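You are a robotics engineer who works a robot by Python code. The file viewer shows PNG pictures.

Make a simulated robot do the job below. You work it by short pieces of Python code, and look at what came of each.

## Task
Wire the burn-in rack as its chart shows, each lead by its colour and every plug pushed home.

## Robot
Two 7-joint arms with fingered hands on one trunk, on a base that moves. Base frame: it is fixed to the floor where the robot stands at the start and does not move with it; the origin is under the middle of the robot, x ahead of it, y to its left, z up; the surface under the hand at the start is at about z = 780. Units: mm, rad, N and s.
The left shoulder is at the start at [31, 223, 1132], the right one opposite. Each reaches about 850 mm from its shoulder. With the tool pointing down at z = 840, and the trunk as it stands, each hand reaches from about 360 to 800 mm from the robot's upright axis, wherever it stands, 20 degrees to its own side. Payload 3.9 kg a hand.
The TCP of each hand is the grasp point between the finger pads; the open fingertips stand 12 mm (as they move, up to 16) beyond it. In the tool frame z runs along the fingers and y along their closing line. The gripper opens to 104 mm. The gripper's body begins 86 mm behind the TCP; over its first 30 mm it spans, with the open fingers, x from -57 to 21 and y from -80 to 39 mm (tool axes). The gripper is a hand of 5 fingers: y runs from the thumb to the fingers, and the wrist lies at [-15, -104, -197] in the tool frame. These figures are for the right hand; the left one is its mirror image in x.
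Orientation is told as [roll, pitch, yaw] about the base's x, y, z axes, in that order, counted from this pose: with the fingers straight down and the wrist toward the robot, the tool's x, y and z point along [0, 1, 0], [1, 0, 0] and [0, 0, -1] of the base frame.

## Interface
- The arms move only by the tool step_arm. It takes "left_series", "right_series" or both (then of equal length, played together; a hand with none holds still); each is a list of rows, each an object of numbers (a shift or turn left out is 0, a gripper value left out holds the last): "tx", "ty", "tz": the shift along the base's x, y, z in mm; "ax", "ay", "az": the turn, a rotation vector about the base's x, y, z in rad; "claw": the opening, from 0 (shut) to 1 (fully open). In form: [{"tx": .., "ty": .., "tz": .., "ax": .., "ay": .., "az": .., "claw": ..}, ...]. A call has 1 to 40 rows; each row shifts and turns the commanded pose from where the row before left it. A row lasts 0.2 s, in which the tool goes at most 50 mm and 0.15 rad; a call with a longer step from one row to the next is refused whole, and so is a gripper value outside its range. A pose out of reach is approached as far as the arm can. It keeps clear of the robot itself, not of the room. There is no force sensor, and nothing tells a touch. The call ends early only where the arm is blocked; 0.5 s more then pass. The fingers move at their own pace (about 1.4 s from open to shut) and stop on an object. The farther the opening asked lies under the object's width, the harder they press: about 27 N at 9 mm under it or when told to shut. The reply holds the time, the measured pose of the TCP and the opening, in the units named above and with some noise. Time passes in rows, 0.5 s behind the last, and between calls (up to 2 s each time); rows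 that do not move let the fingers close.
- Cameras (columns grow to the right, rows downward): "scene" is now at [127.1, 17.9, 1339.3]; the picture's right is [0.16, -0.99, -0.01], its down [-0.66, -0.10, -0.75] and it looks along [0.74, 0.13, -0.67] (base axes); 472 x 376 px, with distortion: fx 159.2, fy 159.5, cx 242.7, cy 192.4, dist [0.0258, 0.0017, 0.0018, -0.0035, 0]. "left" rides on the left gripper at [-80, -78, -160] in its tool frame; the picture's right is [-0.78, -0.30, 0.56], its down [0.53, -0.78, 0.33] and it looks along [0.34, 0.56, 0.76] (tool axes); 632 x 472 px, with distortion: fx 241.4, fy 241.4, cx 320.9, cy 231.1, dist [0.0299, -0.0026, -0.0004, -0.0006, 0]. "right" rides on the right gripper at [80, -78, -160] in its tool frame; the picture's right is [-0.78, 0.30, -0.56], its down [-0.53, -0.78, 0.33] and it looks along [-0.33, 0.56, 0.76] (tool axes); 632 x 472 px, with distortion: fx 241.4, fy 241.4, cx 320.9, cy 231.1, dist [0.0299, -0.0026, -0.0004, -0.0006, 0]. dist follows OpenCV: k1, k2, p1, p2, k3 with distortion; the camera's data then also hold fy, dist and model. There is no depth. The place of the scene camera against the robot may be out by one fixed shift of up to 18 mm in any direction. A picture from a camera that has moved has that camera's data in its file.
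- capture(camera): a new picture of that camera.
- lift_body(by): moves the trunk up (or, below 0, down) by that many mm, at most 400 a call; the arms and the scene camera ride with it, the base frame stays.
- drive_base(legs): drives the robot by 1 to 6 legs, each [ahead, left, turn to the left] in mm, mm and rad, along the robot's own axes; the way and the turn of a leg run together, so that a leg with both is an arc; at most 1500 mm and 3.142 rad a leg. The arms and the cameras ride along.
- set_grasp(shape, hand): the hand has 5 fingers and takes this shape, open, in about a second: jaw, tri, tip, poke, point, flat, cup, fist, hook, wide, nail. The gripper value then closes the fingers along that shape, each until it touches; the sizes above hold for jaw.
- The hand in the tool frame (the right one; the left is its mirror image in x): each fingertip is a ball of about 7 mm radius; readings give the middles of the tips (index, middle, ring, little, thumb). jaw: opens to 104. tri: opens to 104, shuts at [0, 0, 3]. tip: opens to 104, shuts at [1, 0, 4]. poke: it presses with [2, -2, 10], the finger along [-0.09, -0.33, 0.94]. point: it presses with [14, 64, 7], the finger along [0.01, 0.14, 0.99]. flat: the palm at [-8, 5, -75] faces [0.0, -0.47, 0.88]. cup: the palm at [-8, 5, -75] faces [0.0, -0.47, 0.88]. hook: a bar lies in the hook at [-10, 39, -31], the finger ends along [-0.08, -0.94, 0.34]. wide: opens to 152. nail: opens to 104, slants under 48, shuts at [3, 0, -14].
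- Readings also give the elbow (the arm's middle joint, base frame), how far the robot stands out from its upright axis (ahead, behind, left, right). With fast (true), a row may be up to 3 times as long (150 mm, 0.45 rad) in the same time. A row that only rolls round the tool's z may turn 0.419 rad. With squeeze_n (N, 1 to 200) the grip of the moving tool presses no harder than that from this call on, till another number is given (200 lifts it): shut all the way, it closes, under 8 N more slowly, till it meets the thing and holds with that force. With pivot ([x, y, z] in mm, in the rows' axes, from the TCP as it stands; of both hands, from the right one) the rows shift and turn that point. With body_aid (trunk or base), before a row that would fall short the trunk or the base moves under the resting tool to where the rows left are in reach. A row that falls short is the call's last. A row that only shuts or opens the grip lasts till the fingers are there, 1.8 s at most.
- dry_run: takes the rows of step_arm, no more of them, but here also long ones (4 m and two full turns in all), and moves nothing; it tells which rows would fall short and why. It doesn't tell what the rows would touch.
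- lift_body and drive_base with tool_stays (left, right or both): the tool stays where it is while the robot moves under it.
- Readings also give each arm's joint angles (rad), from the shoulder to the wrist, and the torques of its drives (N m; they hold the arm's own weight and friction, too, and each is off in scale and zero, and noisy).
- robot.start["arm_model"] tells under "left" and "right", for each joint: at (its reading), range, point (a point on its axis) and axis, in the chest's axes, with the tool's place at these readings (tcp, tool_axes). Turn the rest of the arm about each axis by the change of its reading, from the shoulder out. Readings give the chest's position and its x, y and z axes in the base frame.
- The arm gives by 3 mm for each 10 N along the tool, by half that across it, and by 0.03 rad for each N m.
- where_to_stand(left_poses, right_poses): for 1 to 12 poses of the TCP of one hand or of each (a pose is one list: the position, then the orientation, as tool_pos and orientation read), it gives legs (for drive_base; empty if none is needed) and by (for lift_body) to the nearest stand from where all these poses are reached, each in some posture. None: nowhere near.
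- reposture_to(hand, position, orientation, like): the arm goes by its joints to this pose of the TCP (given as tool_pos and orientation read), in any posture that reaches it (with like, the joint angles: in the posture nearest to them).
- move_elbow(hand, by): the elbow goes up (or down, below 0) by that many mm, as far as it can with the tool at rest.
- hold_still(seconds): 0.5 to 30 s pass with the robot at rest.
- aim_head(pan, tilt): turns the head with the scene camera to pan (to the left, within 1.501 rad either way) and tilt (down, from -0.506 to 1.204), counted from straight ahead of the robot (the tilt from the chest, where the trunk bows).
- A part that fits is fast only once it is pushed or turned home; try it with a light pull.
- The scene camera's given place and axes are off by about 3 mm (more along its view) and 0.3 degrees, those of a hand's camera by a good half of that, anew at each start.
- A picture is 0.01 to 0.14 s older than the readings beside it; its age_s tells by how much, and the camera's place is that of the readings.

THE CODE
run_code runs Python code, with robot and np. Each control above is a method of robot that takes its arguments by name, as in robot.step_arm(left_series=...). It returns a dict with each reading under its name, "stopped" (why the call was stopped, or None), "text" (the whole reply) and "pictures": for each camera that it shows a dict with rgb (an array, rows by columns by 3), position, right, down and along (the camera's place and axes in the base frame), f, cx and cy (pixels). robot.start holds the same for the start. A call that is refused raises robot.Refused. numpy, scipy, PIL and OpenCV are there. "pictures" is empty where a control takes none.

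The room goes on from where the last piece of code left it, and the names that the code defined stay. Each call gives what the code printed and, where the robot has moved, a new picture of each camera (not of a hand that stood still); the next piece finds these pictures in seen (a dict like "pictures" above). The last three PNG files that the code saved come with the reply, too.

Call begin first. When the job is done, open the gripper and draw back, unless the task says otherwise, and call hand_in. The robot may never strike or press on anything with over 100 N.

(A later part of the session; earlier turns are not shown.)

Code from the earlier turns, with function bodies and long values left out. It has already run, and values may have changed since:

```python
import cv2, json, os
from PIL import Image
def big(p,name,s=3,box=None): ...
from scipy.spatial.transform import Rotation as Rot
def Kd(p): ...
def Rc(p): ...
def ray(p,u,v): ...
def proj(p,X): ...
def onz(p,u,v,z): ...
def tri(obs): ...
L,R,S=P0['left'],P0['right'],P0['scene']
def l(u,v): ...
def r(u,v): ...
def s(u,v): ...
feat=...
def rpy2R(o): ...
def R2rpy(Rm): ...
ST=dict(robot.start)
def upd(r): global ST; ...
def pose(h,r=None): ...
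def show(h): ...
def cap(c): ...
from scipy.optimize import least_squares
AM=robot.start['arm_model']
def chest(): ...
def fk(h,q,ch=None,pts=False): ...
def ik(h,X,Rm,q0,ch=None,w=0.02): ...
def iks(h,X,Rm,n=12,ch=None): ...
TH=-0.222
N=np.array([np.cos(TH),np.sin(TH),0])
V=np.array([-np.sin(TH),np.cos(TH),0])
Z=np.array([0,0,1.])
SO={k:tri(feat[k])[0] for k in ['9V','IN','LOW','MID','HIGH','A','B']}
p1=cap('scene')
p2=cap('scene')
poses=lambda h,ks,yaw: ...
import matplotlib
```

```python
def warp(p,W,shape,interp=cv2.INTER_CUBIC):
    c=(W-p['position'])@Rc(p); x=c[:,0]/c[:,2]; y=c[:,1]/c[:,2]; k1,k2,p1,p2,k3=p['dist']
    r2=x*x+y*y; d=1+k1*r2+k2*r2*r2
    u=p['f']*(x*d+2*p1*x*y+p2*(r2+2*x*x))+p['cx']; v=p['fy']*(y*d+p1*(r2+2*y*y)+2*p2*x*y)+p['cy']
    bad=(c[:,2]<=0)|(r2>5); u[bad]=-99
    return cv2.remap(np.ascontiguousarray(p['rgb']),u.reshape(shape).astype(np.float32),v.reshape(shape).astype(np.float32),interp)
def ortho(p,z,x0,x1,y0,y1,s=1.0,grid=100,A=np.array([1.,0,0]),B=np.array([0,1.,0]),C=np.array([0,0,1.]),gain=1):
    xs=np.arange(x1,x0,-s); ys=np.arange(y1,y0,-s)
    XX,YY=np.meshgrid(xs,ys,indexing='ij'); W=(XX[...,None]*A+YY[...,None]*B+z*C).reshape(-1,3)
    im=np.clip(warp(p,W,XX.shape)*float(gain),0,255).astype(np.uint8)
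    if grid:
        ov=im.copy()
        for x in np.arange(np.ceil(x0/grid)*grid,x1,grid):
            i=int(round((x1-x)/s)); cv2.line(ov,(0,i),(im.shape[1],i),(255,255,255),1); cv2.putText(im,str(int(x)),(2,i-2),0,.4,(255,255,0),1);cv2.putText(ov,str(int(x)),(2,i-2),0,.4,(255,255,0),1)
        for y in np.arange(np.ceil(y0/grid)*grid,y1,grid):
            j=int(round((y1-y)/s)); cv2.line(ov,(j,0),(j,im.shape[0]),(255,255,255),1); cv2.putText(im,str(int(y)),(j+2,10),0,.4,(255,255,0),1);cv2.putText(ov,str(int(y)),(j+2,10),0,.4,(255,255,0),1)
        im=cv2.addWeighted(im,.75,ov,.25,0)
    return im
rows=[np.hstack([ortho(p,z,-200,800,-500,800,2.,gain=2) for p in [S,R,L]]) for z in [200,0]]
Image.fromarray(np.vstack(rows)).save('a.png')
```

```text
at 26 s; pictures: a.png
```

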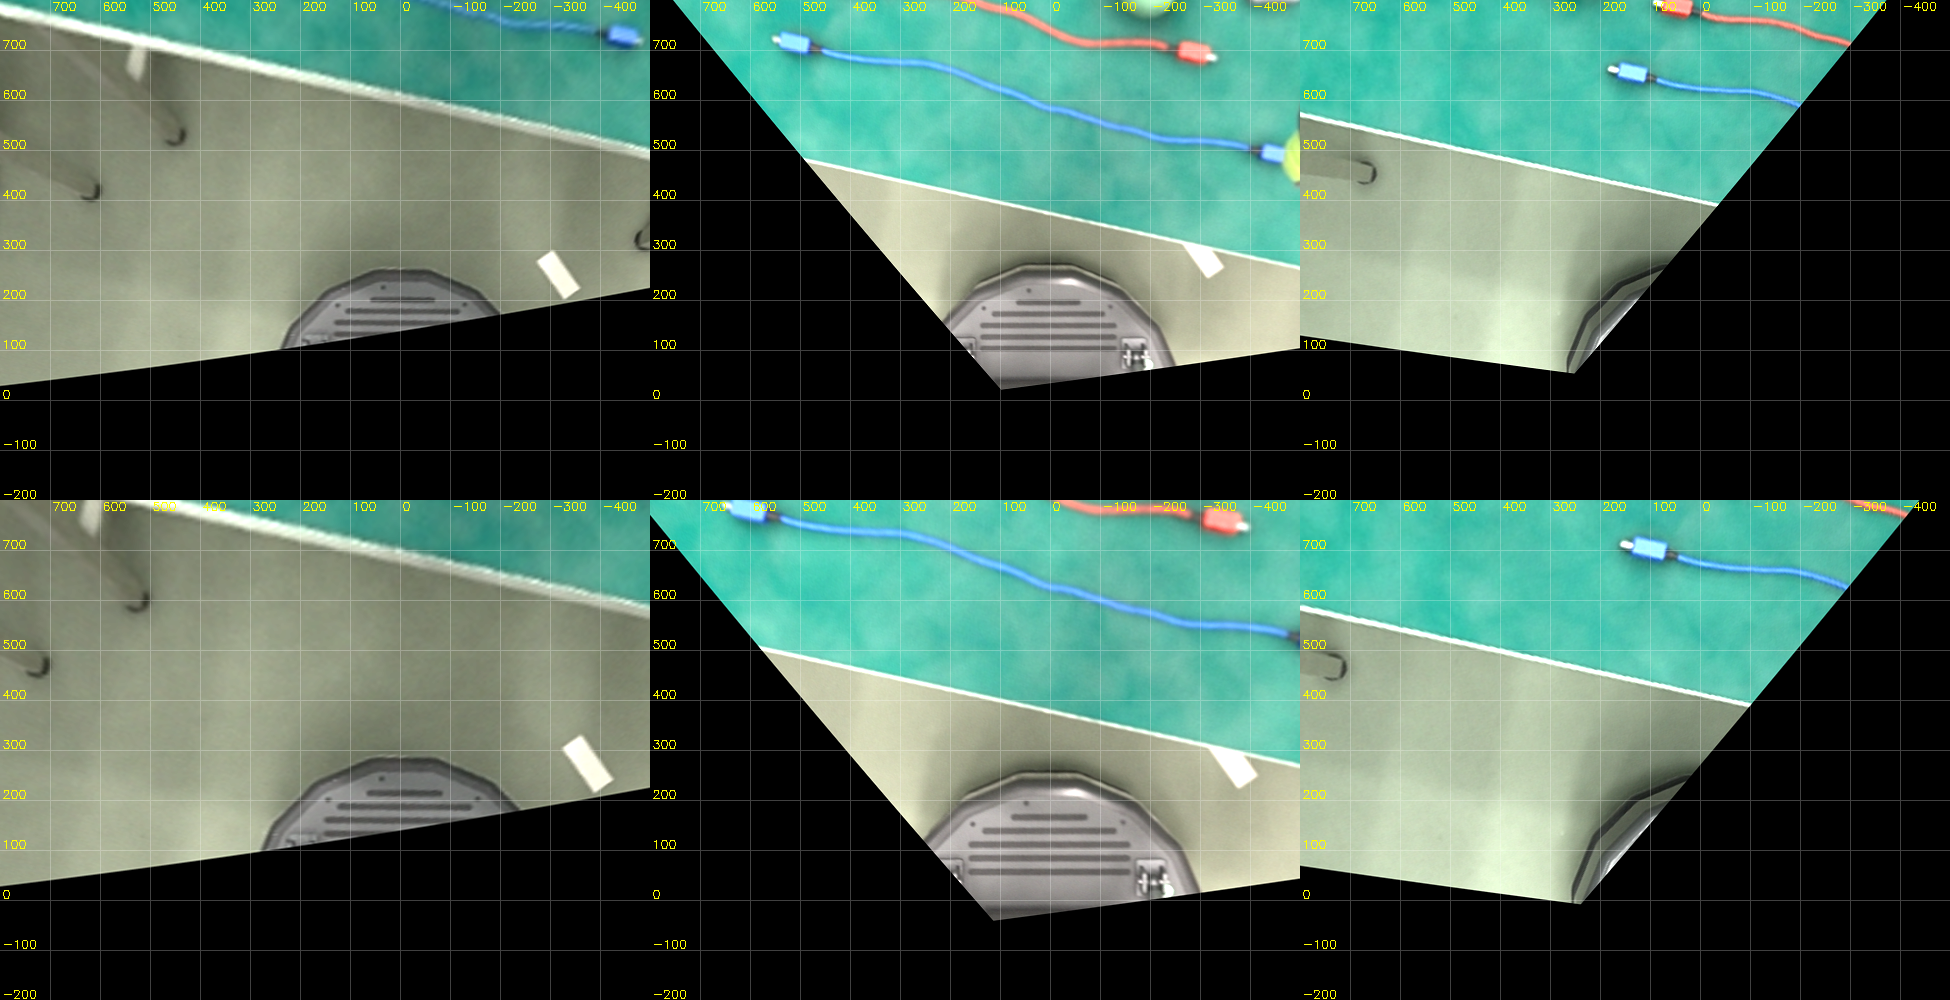

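```python
def B2W(u,v,z): return u*N+v*V+z*Z
def W2B(X): X=np.asarray(X,float); return np.stack([X@N,X@V,X[...,2]],-1)
def Rins(h,rho):
    if h=='right': x=N; z=-Z*np.cos(rho)+V*np.sin(rho)
    else: x=-N; z=-Z*np.cos(rho)-V*np.sin(rho)
    return np.array([x,np.cross(z,x),z]).T
def chest_at(u,v,hd,dz):
    Rz=Rot.from_euler('z',hd).as_matrix(); c0=np.array([-6.6,0,1135.2+dz]); cR=np.array(robot.start['chest axes']).T
    return B2W(u,v,0)+Rz@c0,Rz@cR
QS={'right':[[1.5,0.3,-1.5,1.0,-1.7,1.4,-1.2],[1.2,0.3,-.5,1,0,-1.4,1.4]],'left':[[1.5,0.3,-1.5,1.0,-1.9,1.4,-1.2],[1.2,0.3,-.5,1,0,-1.4,1.4]]}
print(AM['right']['at'],AM['left']['at'])
ch=chest_at(110,260,TH,-60)
for h,ks in [('right',['9V','LOW','HIGH']),('left',['IN','A','B'])]:
  for rho in [0,0.6]:
    for k in ks:
        X=SO[k]-20*N
        o=iks(h,X,Rins(h,rho),6,ch)
        print(h,rho,k,[(np.round(q,2).tolist(),round(m,2)) for q,m in o[:2]])
```

```text
[2.15304, 0.56008, -1.52542, 2.00521, -1.68651, 1.59436, -1.69925] [-0.15272, 2.02458, 0.52203, 1.75667, 1.80066, -1.13569, 0.43441]
right 0 9V []
right 0 LOW []
right 0 HIGH [([1.69, -0.38, -1.91, 0.79, 1.59, -1.94, 2.68], np.float64(0.02)), ([1.71, -0.39, -1.95, 0.79, -1.51, 1.92, -0.46], np.float64(0.01))]
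right 0.6 9V []
right 0.6 LOW [([1.64, -0.19, -1.67, 1.04, 1.61, -1.53, 2.8], np.float64(0.21)), ([1.68, -0.19, -1.73, 1.04, -1.47, 1.49, -0.35], np.float64(0.21))]
right 0.6 HIGH [([1.73, 0.08, -1.78, 1.35, -1.45, 1.43, -0.32], np.float64(0.48)), ([1.71, 0.08, -1.75, 1.35, 1.66, -1.46, 2.83], np.float64(0.18))]
left 0 IN [([1.94, 0.42, -2.15, 1.65, -1.6, 1.69, -0.43], np.float64(0.32)), ([1.91, 0.44, -2.11, 1.65, 1.52, -1.72, 2.71], np.float64(0.28))]
left 0 A [([1.79, -0.25, -2.02, 1.02, -1.42, 1.85, -0.39], np.float64(0.15)), ([1.78, -0.25, -2.0, 1.02, 1.7, -1.86, 2.75], np.float64(0.15))]
left 0 B []
left 0.6 IN [([1.72, 0.85, -1.76, 1.73, -1.57, 1.47, -0.69], np.float64(0.54)), ([1.66, 0.85, -1.68, 1.73, 1.54, -1.51, 2.45], np.float64(0.5))]
left 0.6 A [([1.75, 0.2, -1.8, 1.46, -1.46, 1.42, -0.33], np.float64(0.59)), ([1.72, 0.2, -1.75, 1.46, 1.64, -1.46, 2.82], np.float64(0.19))]
left 0.6 B [([1.72, -0.04, -1.76, 1.23, -1.45, 1.45, -0.32], np.float64(0.36)), ([1.69, -0.03, -1.72, 1.23, 1.65, -1.48, 2.82], np.float64(0.18))]
at 26 s; pictures: none, as the robot has not moved
```

```python
upd(robot.aim_head(pan=0.0,tilt=0.75))
t=B2W(110,260,0)-np.array([-3,1.9,0])
r_=upd(robot.drive_base(legs=[[0,0,TH+0.003],[float(t@N),float(t@V),0]]))
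print(r_['text'])
```

```text
clock: 31.0
left_tool_pos: [712.0, 518.3, 1134.1]
left_orientation: [-0.005, 0.004, -0.215]
left_opening: 103.5
left_shape: jaw
left_fingertips: [[-5.3, 57.4, 3.4], [10.5, 59.5, 3.8], [27.7, 60.1, -0.4], [43.2, 56.8, -19.1], [0.3, -58.8, 1.9]]
left_joint angles: [-0.154, 2.023, 0.522, 1.754, 1.803, -1.136, 0.433]
left_joint torques: [6.73, 12.61, 7.31, -3.69, -0.15, 0.82, 0.08]
left_elbow: [356.2, 708.3, 1276.9]
right_tool_pos: [572.9, 69.2, 1116.1]
right_orientation: [-0.002, 0.005, -0.221]
right_opening: 0.0
right_shape: tri
right_fingertips: [[8.0, 4.5, 3.7], [-10.6, -6.6, -2.4], [-24.3, -3.8, -65.5], [-36.9, -5.8, -71.4], [0.5, 7.9, -0.9]]
right_joint angles: [2.155, 0.56, -1.524, 2.005, -1.682, 1.597, -1.7]
right_joint torques: [13.07, 0.25, 6.28, -2.87, -0.72, -0.15, 0.01]
right_elbow: [359.3, -208.4, 1274.0]
trunk travel left (down, up): [-250.0, 141.0]
robot x, y, heading: [165.7, 225.6, -0.207]
stands out: [545.0, 394.0, 591.0, 439.0]
chest position: [159.4, 231.0, 1135.2]
chest axes: [[0.9735, -0.2162, -0.0742], [0.2167, 0.9762, -0.0024], [0.073, -0.0138, 0.9972]]
head pan, tilt: [0.0, 0.75]
at 31 s; pictures: scene, right, left
```

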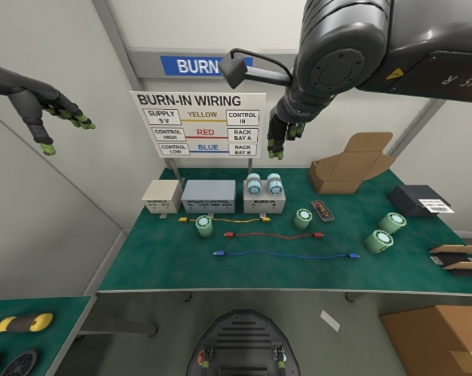

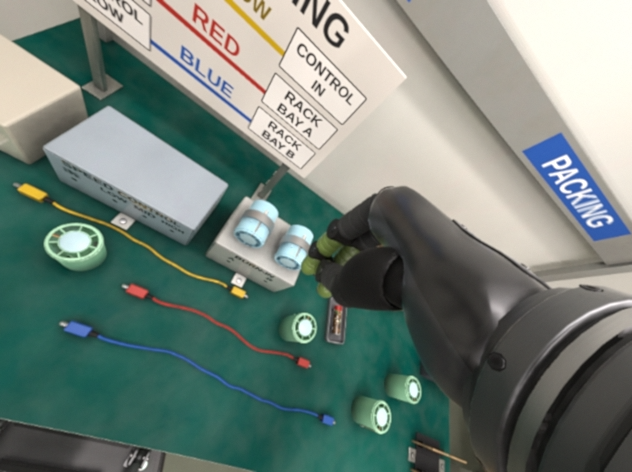

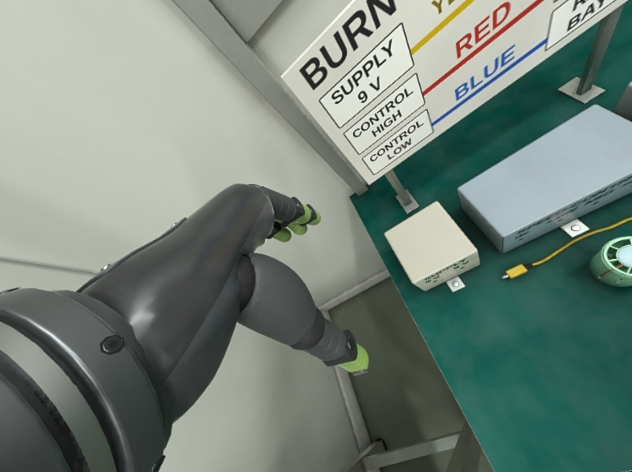

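```python
def mkrows(X0,Ra,X1,Rb,step=35,ang=0.12,claw=None,n=None):
    d=np.array(X1,float)-X0; rv=Rot.from_matrix(Rb@Ra.T).as_rotvec()
    n=n or max(1,int(np.ceil(max(np.linalg.norm(d)/step,np.linalg.norm(rv)/ang))))
    row=dict(zip(['tx','ty','tz','ax','ay','az'],[float(x) for x in np.r_[d,rv]/n]))
    rows=[dict(row) for i in range(n)]
    if claw is not None: rows[0]['claw']=float(claw)
    return rows
def goto(h,X,Rm=None,step=35,ang=0.12,claw=None,dry=False,**kw):
    X0,Ra=pose(h); Rm=Ra if Rm is None else Rm
    rows=mkrows(X0,Ra,X,Rm,step,ang,claw)
    if dry: return robot.dry_run(**{h+'_series':rows})['text']
    for i in range(0,len(rows),40):
        r_=upd(robot.step_arm(**{h+'_series':rows[i:i+40]},**kw))
        if r_['stopped']: break
    X1,Rb=pose(h)
    e=np.linalg.norm(X1-X); ea=Rot.from_matrix(Rb@Rm.T).magnitude()
    if e>3 or ea>0.03: print('goto miss',h,X1-X,round(ea,3))
    return r_
def rel(h,du=0,dv=0,dz=0,n=None,step=20,claw=None,**kw):
    d=B2W(du,dv,dz); return upd(robot.step_arm(**{h+'_series':mkrows(np.zeros(3),np.eye(3),d,np.eye(3),step,claw=claw,n=n)},**kw))
def grip(h,c,**kw): 
    r_=upd(robot.step_arm(**{h+'_series':[{'claw':float(c)}]},**kw)); return r_
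def showb(h):
    X,Rm=pose(h); print(h,'uvz',W2B(X),'rpy',np.array(ST[h+'_orientation']).tolist(),'open',ST[h+'_opening'],'q',np.array(ST[h+'_joint angles']),'elb',W2B(ST[h+'_elbow']).round())
grip('right',0.3)
goto('left',B2W(480,560,1100),rpy2R([0,0,TH])); showb('left')
upd(robot.set_grasp(shape='tri',hand='left')); grip('left',0.3)
X=B2W(480,540,1080)
for q,m in iks('left',X,rpy2R([0,0,TH]),10): print(q,round(m,2),W2B(fk('left',q,pts=True)[2][3]))
```

```text
goto miss left [ 0.68 -2.67  2.6 ] 0.006
left uvz [ 481.25  557.54 1102.6 ] rpy [-0.003, 0.002, -0.217] open 103.5 q [ 0.07  1.96  0.48  2.27  1.68 -1.22  0.89] elb [ 157.  779. 1266.]
[-0.02  1.96  0.52  2.34  1.61 -1.19  0.99] 0.18 [ 172.04  779.15 1264.68]
[-0.    1.98  0.49  2.34 -1.53  1.17 -2.15] 0.18 [ 169.8   777.31 1269.21]
[ 2.01  1.35 -1.36  2.34 -1.66  1.57 -2.16] 0.18 [ 226.73  795.58 1168.62]
at 37 s; pictures: scene, right, left
```

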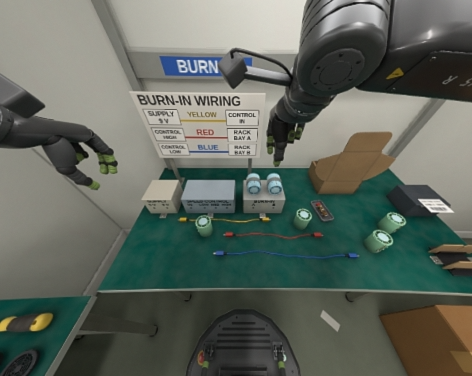

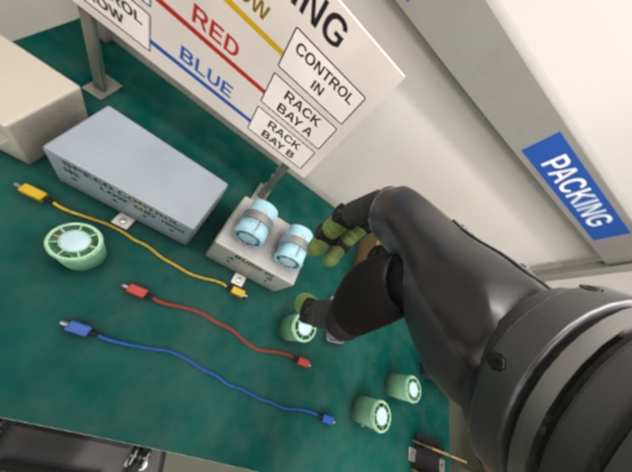

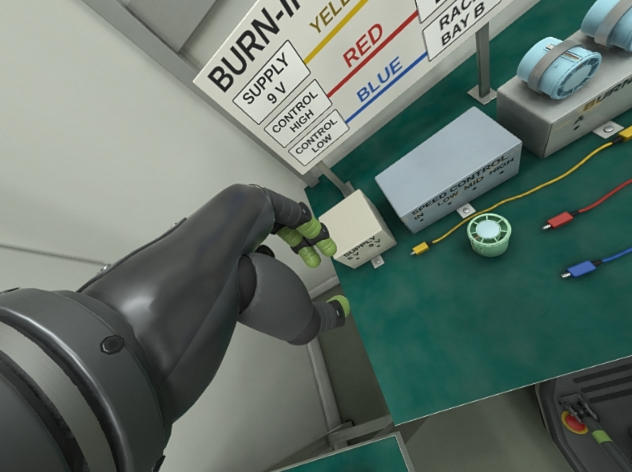

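```python
X=B2W(500,560,1090)
r_=upd(robot.reposture_to(hand='left',position=X.tolist(),orientation=[0,0,TH],like=[2.0,1.3,-1.4,2.2,-1.66,1.57,-2.0]))
showb('left')
CAMP={'left':np.array([-80,-78,-160.]),'right':np.array([80,-78,-160.])}
def camtool(h,p):
    X,Rm=pose(h); return Rm.T@(p['position']-X),Rm.T@Rc(p)
for h in ['left','right']:
    p=cap(h); print(h,*camtool(h,p))
```

```text
left uvz [ 500.62  561.2  1090.3 ] rpy [-0.001, 0.002, -0.225] open 31.0 q [ 1.71  1.32 -1.05  2.24 -1.7   1.62 -2.27] elb [ 236.  793. 1153.]
left [ -80.15  -77.32 -160.67] [[-0.77  0.54  0.34]
 [-0.3  -0.78  0.56]
 [ 0.56  0.33  0.76]]
right [  80.57  -78.44 -159.97] [[-0.77 -0.54 -0.34]
 [ 0.3  -0.78  0.56]
 [-0.56  0.33  0.76]]
at 42 s; pictures: scene, left
```

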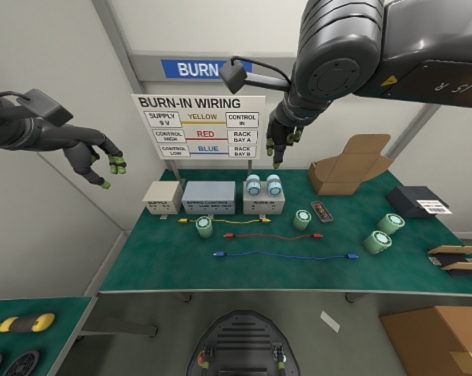

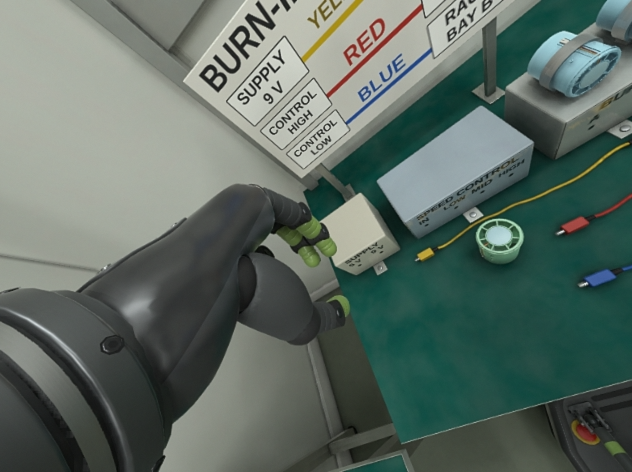

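```python
pl,pr,ps=cap('left'),cap('right'),cap('scene')
def top(p,z,u0,u1,v0,v1,s=1.,grid=50,gain=1): return ortho(p,z,u0,u1,v0,v1,s,grid,N,V,Z,gain)
Image.fromarray(np.vstack([top(pr,788,330,930,-400,700,0.8),top(pl,788,330,930,-400,700,0.8)])).save('a.png')
Image.fromarray(np.vstack([top(pr,872,480,800,0,700,0.5),top(pl,872,480,800,0,700,0.5)])).save('b.png')
print('chart',W2B(tri([(pl,184,82),(ps,132,94)])[0]),W2B(tri([(pr,406,76),(ps,266,95)])[0]),W2B(tri([(pr,304,177),(ps,259,158)])[0]))
```

```text
chart [ 865.7   643.45 1155.77] [ 850.98  181.71 1158.25] [776.69 197.46 955.92]
at 42 s; pictures: a.png, b.png
```

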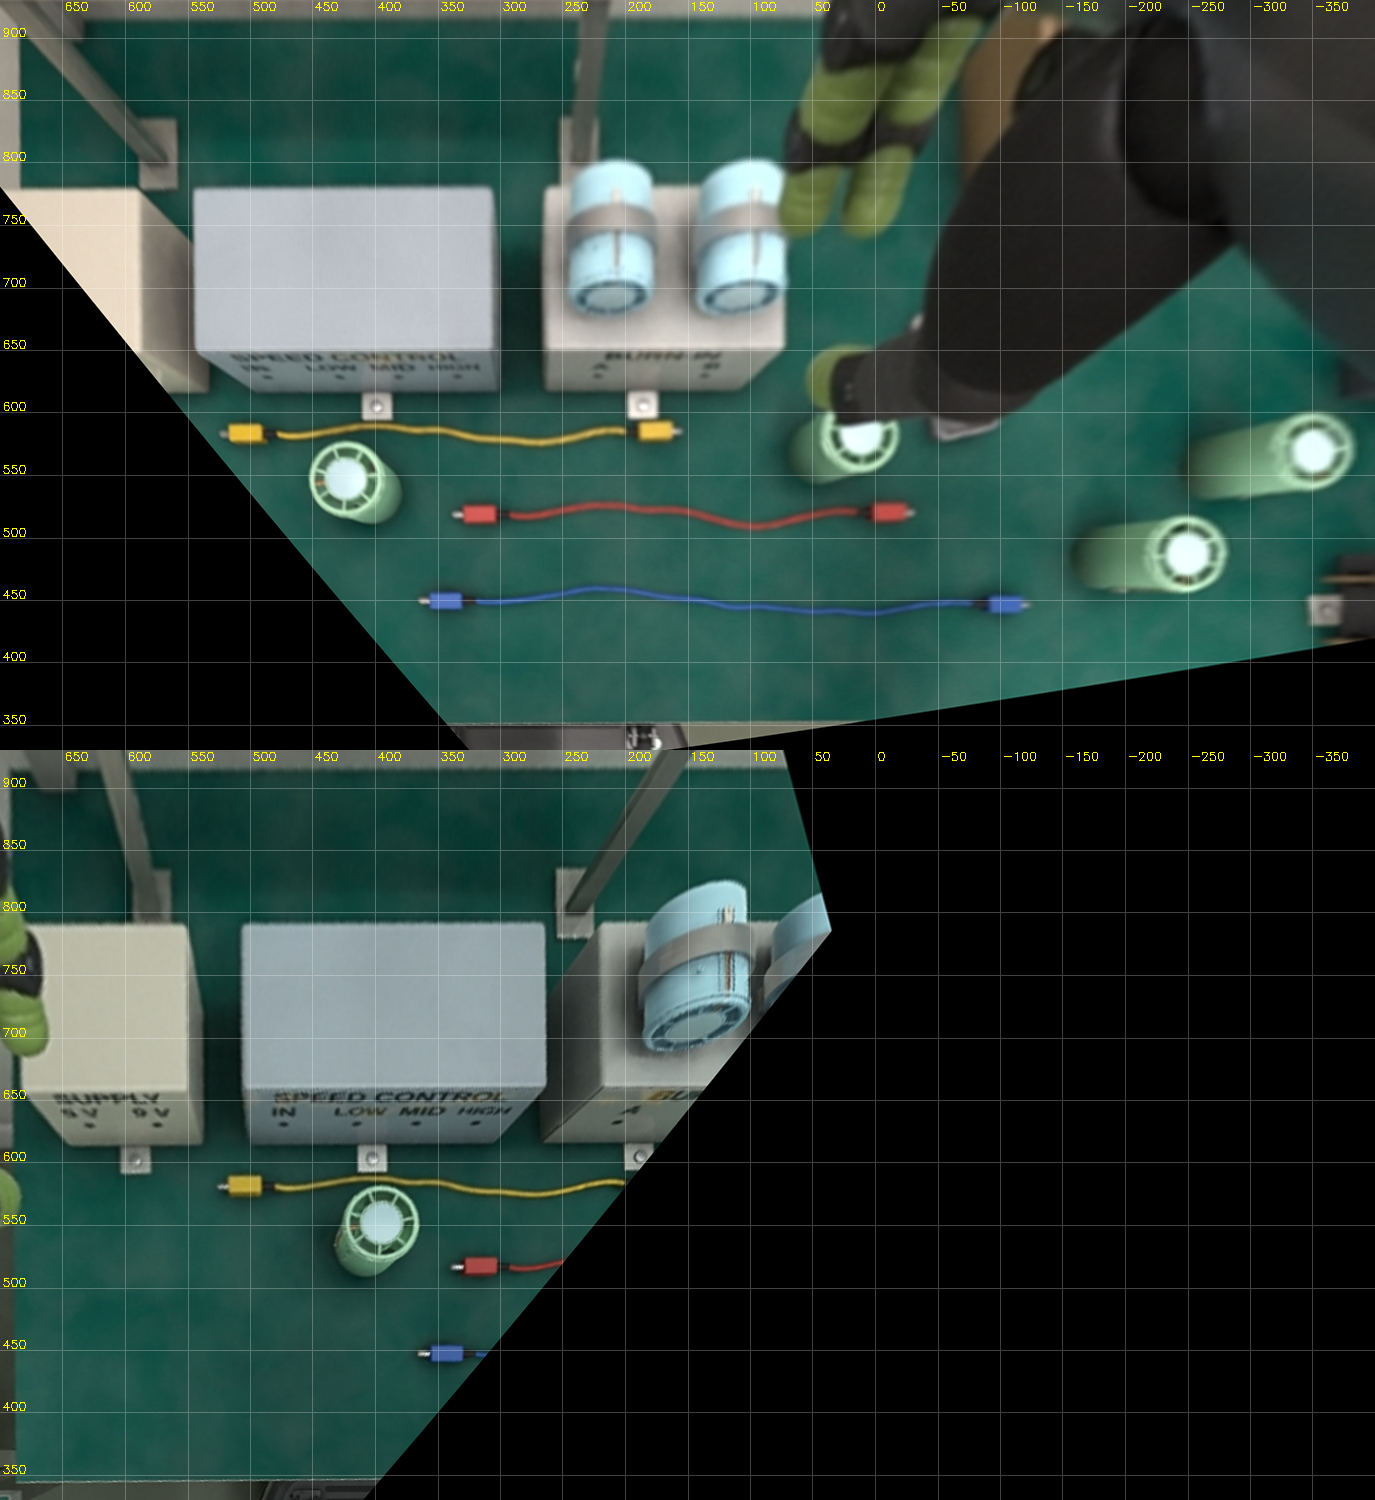

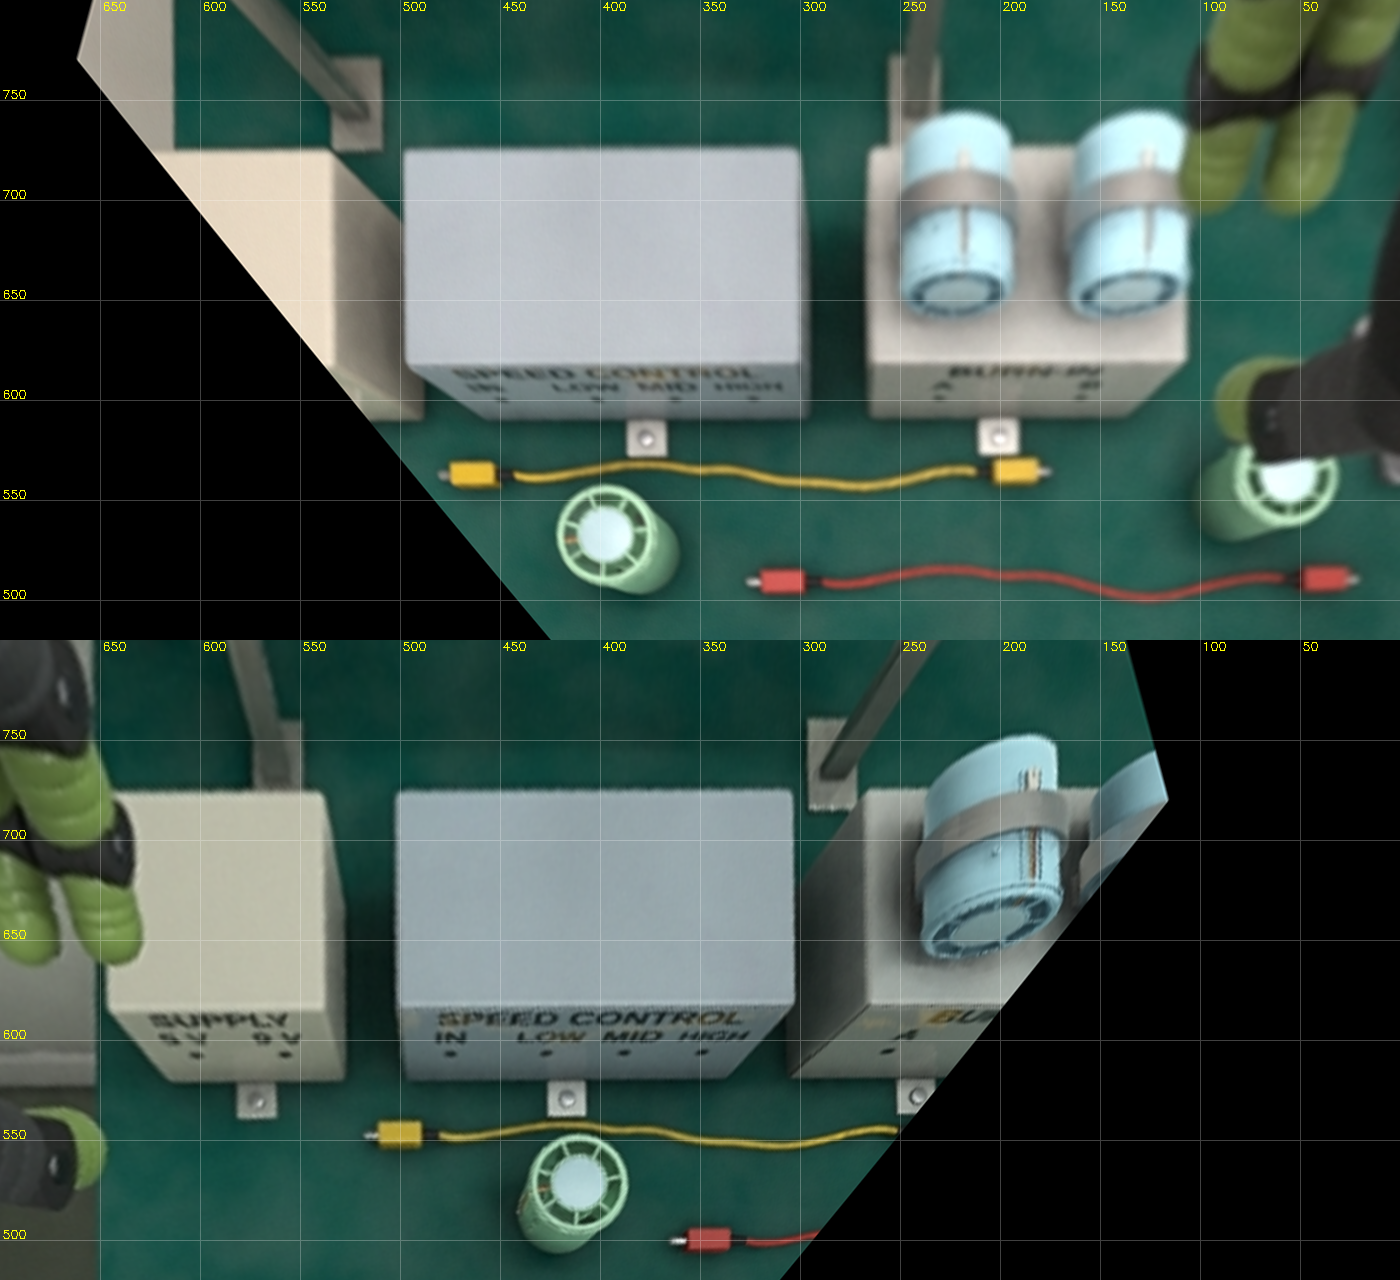

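```python
HS=np.array([(8,13,3,8),(-9,13,3,8),(0,-13,3,9),
 (9,25,-15,10),(10,36,-38,11),(11,34,-62,12),(11,24,-88,14),
 (-9,25,-15,10),(-9,38,-38,11),(-9,36,-62,12),(-9,26,-88,14),
 (-26,-7,-56,9),(-27,12,-42,10),(-28,32,-55,11),(-28,24,-88,14),
 (-37,-8,-62,8),(-42,10,-50,9),(-45,25,-62,10),(-45,15,-92,13),
 (0,-25,-15,11),(0,-35,-40,14),(2,-42,-65,19),(0,-48,-95,24),
 (-17,-10,-108,38),(-15,-45,-125,42),(-15,-72,-155,45),(-15,-104,-197,55),
 (84,-84,-170,30),(45,-80,-165,15)],float)
def hand_sph(h,X,Rm):
    c=HS[:,:3].copy()
    if h=='left': c[:,0]*=-1
    return np.c_[c@Rm.T+X,HS[:,3]]
def arm_sph(h,q):
    X,Rm,P=fk(h,q,pts=True); o=[]
    for t_ in np.linspace(0.3,1,4): o.append(np.r_[P[1]+(P[3]-P[1])*t_,65])
    for t_ in np.linspace(.2,1,5): o.append(np.r_[P[3]+(P[5]-P[3])*t_,55])
    return np.vstack([hand_sph(h,X,Rm),o])
TZ=784
OB={'table':([350,-900,740],[920,676,TZ]),'supply':([617,537,780],[726,645,873]),'control':([617,301,780],[726,501,873]),'rack':([617,107,780],[726,267,873]),
 'fans':([632,115,870],[705,258,930]),'chart':([775,180,940],[870,650,1165]),'post1':([785,220,780],[830,250,950]),'wall':([905,-900,700],[1000,1300,2000]),
 'm1':([510,381,780],[560,431,853]),'m2':([542,20,780],[592,70,853]),'m3':([455,-205,780],[505,-155,853]),'m4':([528,-295,780],[578,-245,853]),'card':([690,-380,780],[900,-60,1010]),
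 'ltable':([-900,640,740],[345,1300,860])}
def clear(sp,skip=()):
    c=W2B(sp[:,:3]); out={}
    for k,(a,b) in OB.items():
        if k in skip: continue
        d=np.maximum(np.array(a)-c,c-np.array(b)); sd=np.linalg.norm(np.maximum(d,0),axis=1)+np.minimum(d.max(1),0)
        out[k]=(sd-sp[:,3]).min()
    return out
def sdist(a,b): return (np.linalg.norm(a[:,None,:3]-b[None,:,:3],axis=2)-a[:,None,3]-b[None,:,3]).min()
def other(h): return 'left' if h=='right' else 'right'
def cursph(h): return arm_sph(h,ST[h+'_joint angles'])
def check(h,wps,skip=(),verbose=True):
    X0,Ra=pose(h); q=np.array(ST[h+'_joint angles']); worst={}; ot=cursph(other(h)); mm=9; em=0
    for X1,Rb in wps:
        rv=Rot.from_matrix(Rb@Ra.T).as_rotvec(); n=max(1,int(max(np.linalg.norm(X1-X0)/25,np.linalg.norm(rv)/.15)))
        for t_ in np.linspace(0,1,n+1)[1:]:
            X=X0+(X1-X0)*t_; Rm=Rot.from_rotvec(rv*t_).as_matrix()@Ra
            q,e1,e2,m=ik(h,X,Rm,q); mm=min(mm,m); em=max(em,e1)
            sp=np.vstack([hand_sph(h,X,Rm),arm_sph(h,q)[len(HS):]]); c=clear(sp,skip); c['arm']=sdist(sp,ot)
            for k,v in c.items(): worst[k]=min(worst.get(k,1e9),v)
        X0,Ra=X1,Rb
    if verbose: print(h,'path clear',{k:round(v) for k,v in worst.items() if v<60},'jm',round(mm,2),'err',round(em,1),'q',q)
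    return min(worst.values()),mm,em
def overlay(p,sp,s=2):
    im=cv2.resize(p['rgb'],None,fx=s,fy=s,interpolation=cv2.INTER_CUBIC)
    for c in sp:
        d=(c[:3]-p['position'])@p['along']
        if d<30: continue
        uv=(proj(p,c[:3])+.5)*s-.5
        if np.abs(uv).max()<3000: cv2.circle(im,(int(uv[0]),int(uv[1])),int(c[3]*p['f']/d*s),(255,80,0),1)
    return im
# close look at b1/r1: hand rolled so its camera side is low
Rv=Rot.from_rotvec(N*0.55).as_matrix()@rpy2R([0,0,TH])
Xv=B2W(470,520,835)
print('cam',W2B(Xv+Rv@CAMP['left']))
wps=[(B2W(480,540,950),rpy2R([0,0,TH])),(Xv,Rv)]
ok=check('left',wps)
```

```text
cam [392.   368.17 929.59]
left path clear {'table': 36, 'm1': 44} jm 0.0 err 0.0 q [ 1.71  0.78 -2.22  2.41 -2.58  1.74 -1.55]
at 42 s; pictures: none, as the robot has not moved
```

```python
def series(h,wps,step=35,ang=0.12):
    X0,Ra=pose(h); rows=[]
    for X1,Rb in wps: rows+=mkrows(X0,Ra,X1,Rb,step,ang); X0,Ra=X1,Rb
    return rows
def dry(h,wps): return robot.dry_run(**{h+'_series':series(h,wps,60,.2)})['text']
def go(h,wps,step=35,ang=0.12,**kw):
    rows=series(h,wps,step,ang)
    for i in range(0,len(rows),40):
        r_=upd(robot.step_arm(**{h+'_series':rows[i:i+40]},**kw))
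        if r_['stopped']: break
    X1,Rb=pose(h); e=np.linalg.norm(X1-wps[-1][0]); ea=Rot.from_matrix(Rb@wps[-1][1].T).magnitude()
    if e>3 or ea>0.03: print('go miss',h,W2B(X1-wps[-1][0]),round(ea,3))
    return r_
Xv=B2W(500,510,830)
wps=[(B2W(520,540,950),rpy2R([0,0,TH])),(Xv,Rv)]
ok=check('left',wps); t_=dry('left',wps); print(t_)
if ok[0]>15:
    go('left',wps); showb('left'); pl=cap('left')
    Image.fromarray(top(pl,792,420,620,250,550,0.25,10)).save('a.png')
    pr=cap('right'); Image.fromarray(overlay(pr,cursph('left'))).save('b.png')
```

```text
left path clear {'table': 31, 'm1': 32} jm 0.13 err 0.0 q [ 1.71  0.73 -2.19  2.31 -2.55  1.68 -1.58]
every row is in reach
left fingertips at the last pose, as now bent (base frame): [[620.0, 376.0, 822.0], [624.0, 391.0, 831.0], [590.0, 380.0, 889.0], [591.0, 387.0, 900.0], [576.0, 393.0, 827.0]]
left uvz [499.14 508.27 830.2 ] rpy [0.554, 0.001, -0.219] open 31.0 q [ 1.27  0.85 -1.69  2.31 -2.74  1.87 -1.89] elb [ 353.  713. 1050.]
at 45 s; pictures: scene, left, a.png, b.png
```

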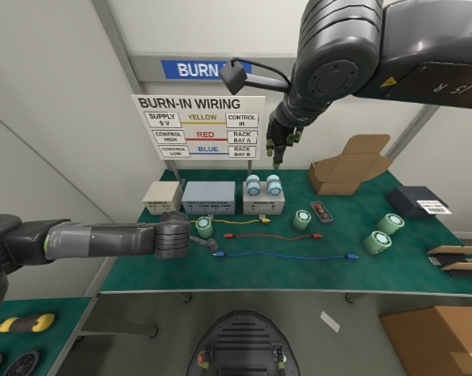

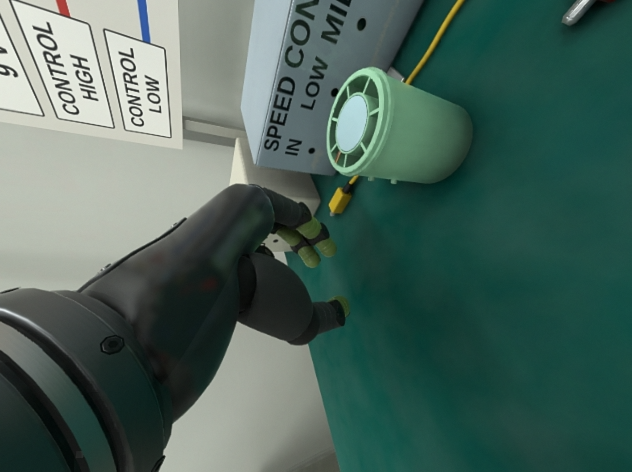

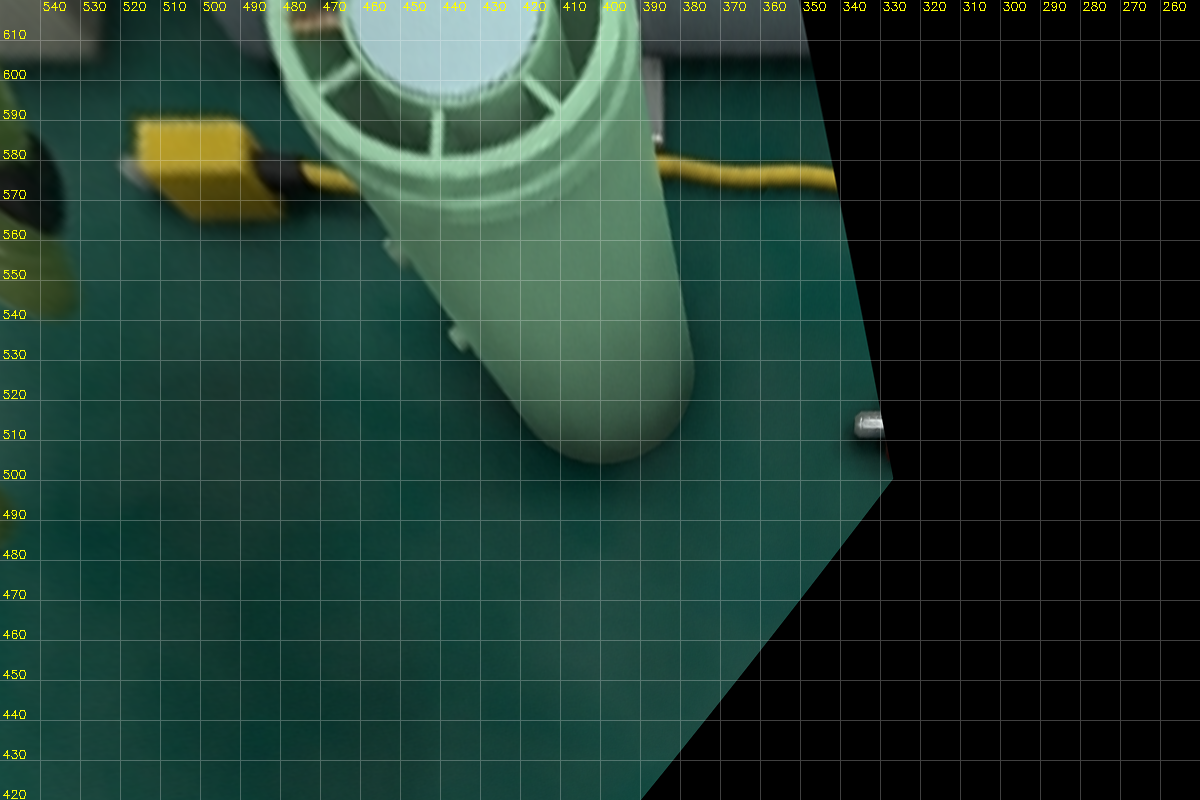

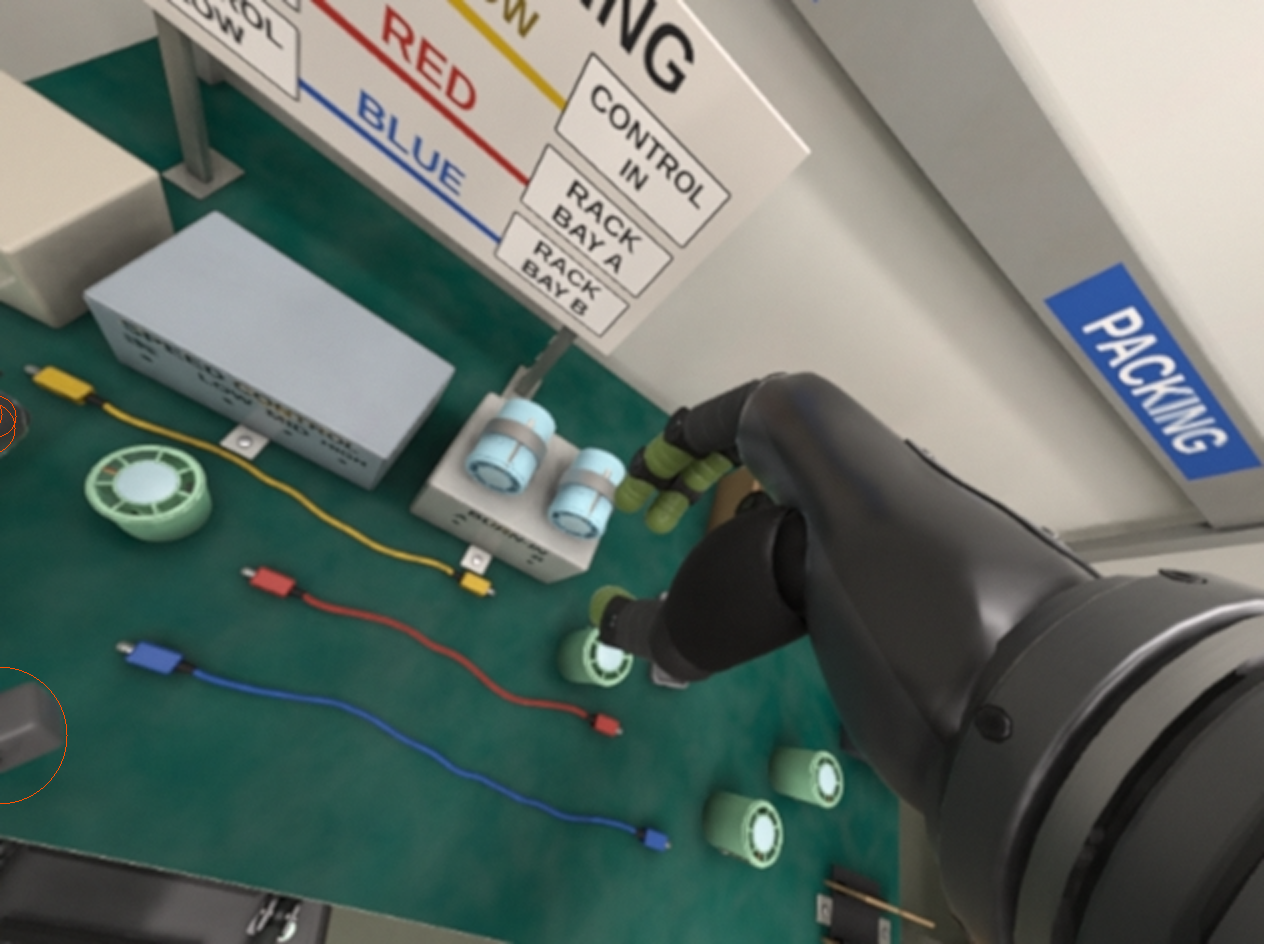

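```python
PIC={'l1':pl}
go('left',[(B2W(520,540,980),rpy2R([0,0,TH]))]); showb('left')
def Rplug(h,a,phi,rho=0.):
    a=np.array(a,float); a/=np.linalg.norm(a); up=Z-a*(a@Z); up/=np.linalg.norm(up)
    idx=a*np.cos(phi)+up*np.sin(phi); z=a*np.sin(phi)-up*np.cos(phi)
    x=idx if h=='right' else -idx
    Rm=np.array([x,np.cross(z,x),z]).T
    return Rot.from_rotvec(a*(rho if h=='right' else -rho)).as_matrix()@Rm
print(W2B(Rplug('right',N,0,0.6)[:,2]),W2B(Rins('right',0.6)[:,2]))
for h,ks in [('right',['9V','LOW','HIGH']),('left',['9V','IN','A','B'])]:
  for rho in [0,0.35,0.7]:
    for k in ks:
        X=SO[k]-17*N
        q,e1,e2,m=ik(h,X,Rplug(h,N,0.55,rho),[1.7,0.3,-1.7,1.5,-1.5,1.4,-0.5])
        print(h,rho,k,q,'err',round(e1,1),round(e2,2),'m',round(m,2))
```

```text
left uvz [520.55 541.5  978.8 ] rpy [-0.005, -0.003, -0.22] open 31.0 q [ 1.56  1.34 -1.33  2.33 -2.01  1.34 -2.12] elb [ 232.  794. 1134.]
[ 0.    0.56 -0.83] [ 0.    0.56 -0.83]
right 0 9V [ 1.23 -0.4  -1.57  1.09 -2.59  1.67 -0.08] err 86.6 0.48 m 0.0
right 0 LOW [ 1.23 -0.4  -1.57  1.02 -2.59  1.97 -0.1 ] err 21.7 0.12 m 0.0
right 0 HIGH [ 1.56 -0.34 -2.02  1.16 -1.96  1.82  0.16] err 0.0 0.0 m 0.07
right 0.35 9V [ 1.27 -0.4  -1.57  1.05 -2.44  1.5   0.09] err 59.5 0.32 m 0.0
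right 0.35 LOW [ 1.5  -0.37 -1.86  1.08 -2.04  1.63  0.23] err 0.0 0.0 m 0.03
right 0.35 HIGH [ 1.62 -0.12 -1.96  1.45 -1.97  1.56  0.36] err 0.0 0.0 m 0.28
right 0.7 9V [ 1.27 -0.4  -1.57  1.01 -2.37  1.32  0.22] err 31.3 0.16 m 0.0
right 0.7 LOW [ 1.51 -0.15 -1.82  1.38 -2.1   1.36  0.44] err 0.0 0.0 m 0.25
right 0.7 HIGH [ 1.56  0.11 -1.88  1.66 -2.12  1.32  0.49] err 0.0 0.0 m 0.51
left 0 9V [ 1.63  0.81 -2.09  1.99 -2.45  1.64 -0.01] err 0.0 0.0 m 0.36
left 0 IN [ 1.74  0.46 -2.22  1.93 -2.2   1.65  0.23] err 0.0 0.0 m 0.35
left 0 A [ 1.64 -0.23 -2.08  1.34 -1.91  1.77  0.23] err 0.0 0.0 m 0.17
left 0 B [ 1.29 -0.4  -1.66  0.97 -2.47  2.01 -0.07] err 0.4 0.0 m 0.0
left 0.35 9V [ 1.39  1.06 -1.71  2.02 -2.41  1.4  -0.17] err 0.0 0.0 m 0.45
left 0.35 IN [ 1.57  0.77 -1.92  2.02 -2.32  1.49  0.1 ] err 0.0 0.0 m 0.49
left 0.35 A [ 1.66 -0.01 -2.    1.59 -1.98  1.53  0.39] err 0.0 0.0 m 0.39
left 0.35 B [ 1.58 -0.23 -1.92  1.31 -1.99  1.59  0.31] err 0.0 0.0 m 0.17
left 0.7 9V [ 1.1   1.21 -1.34  1.97 -2.2   1.11 -0.35] err 0.0 0.0 m 0.54
left 0.7 IN [ 1.28  1.   -1.56  2.04 -2.29  1.23 -0.06] err 0.0 0.0 m 0.47
left 0.7 A [ 1.57  0.23 -1.88  1.77 -2.15  1.31  0.47] err 0.0 0.0 m 0.63
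left 0.7 B [ 1.55 -0.01 -1.86  1.55 -2.1   1.34  0.47] err 0.0 0.0 m 0.39
at 47 s; pictures: scene, left
```

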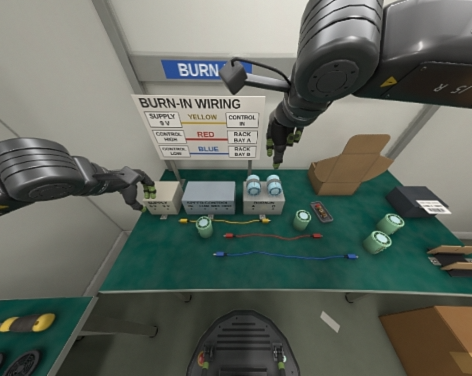

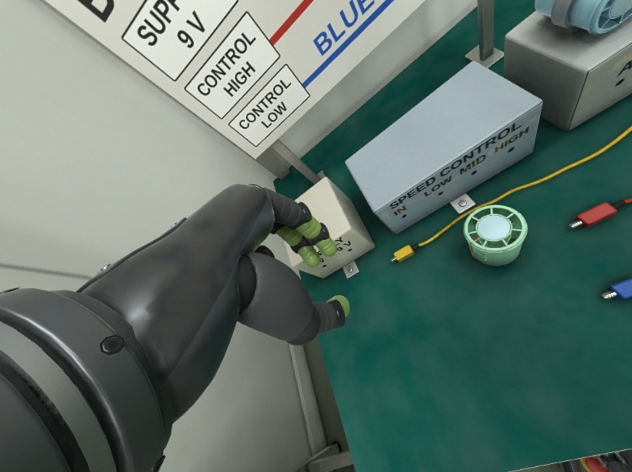

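```python
M1=np.array([535,405,852.]); PIC['m1_before']=cap('left'); PIC['scene_before']=cap('scene')
Rm1=rpy2R([0,0,TH-0.45])
grip('left',0.75)
wps=[(B2W(535,405,980),Rm1),(B2W(535,405,885),Rm1)]
ok=check('left',wps+[(B2W(535,405,832),Rm1),(B2W(535,405,880),Rm1),(B2W(420,620,880),Rm1),(B2W(420,620,832),Rm1)],skip=('m1',))
print(dry('left',wps+[(B2W(535,405,832),Rm1),(B2W(535,405,880),Rm1),(B2W(420,620,880),Rm1),(B2W(420,620,832),Rm1)]))
go('left',wps); showb('left'); pl=cap('left'); pr=cap('right')
Image.fromarray(top(pl,852,480,620,330,480,0.2,10)).save('a.png')
Image.fromarray(overlay(pr,cursph('left'))).save('b.png'); print(ST['left_fingertips'])
```

```text
left path clear {'table': 36, 'control': 32, 'ltable': 31} jm 0.12 err 0.0 q [ 0.15  1.93 -0.79  2.3  -2.33  0.21 -2.44]
every row is in reach
left fingertips at the last pose, as now bent (base frame): [[575.0, 476.0, 829.0], [587.0, 490.0, 829.0], [555.0, 535.0, 888.0], [561.0, 545.0, 894.0], [509.0, 541.0, 830.0]]
left uvz [536.31 404.   884.6 ] rpy [-0.001, 0.005, -0.675] open 79.3 q [ 1.37  0.98 -1.47  2.24 -2.25  1.13 -2.24] elb [ 333.  743. 1089.]
[[-8.8, 45.9, 4.2], [8.1, 45.8, 4.3], [23.7, -7.3, -55.0], [36.1, -8.2, -62.1], [-0.1, -47.0, 2.8]]
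at 50 s; pictures: scene, left, a.png, b.png
```

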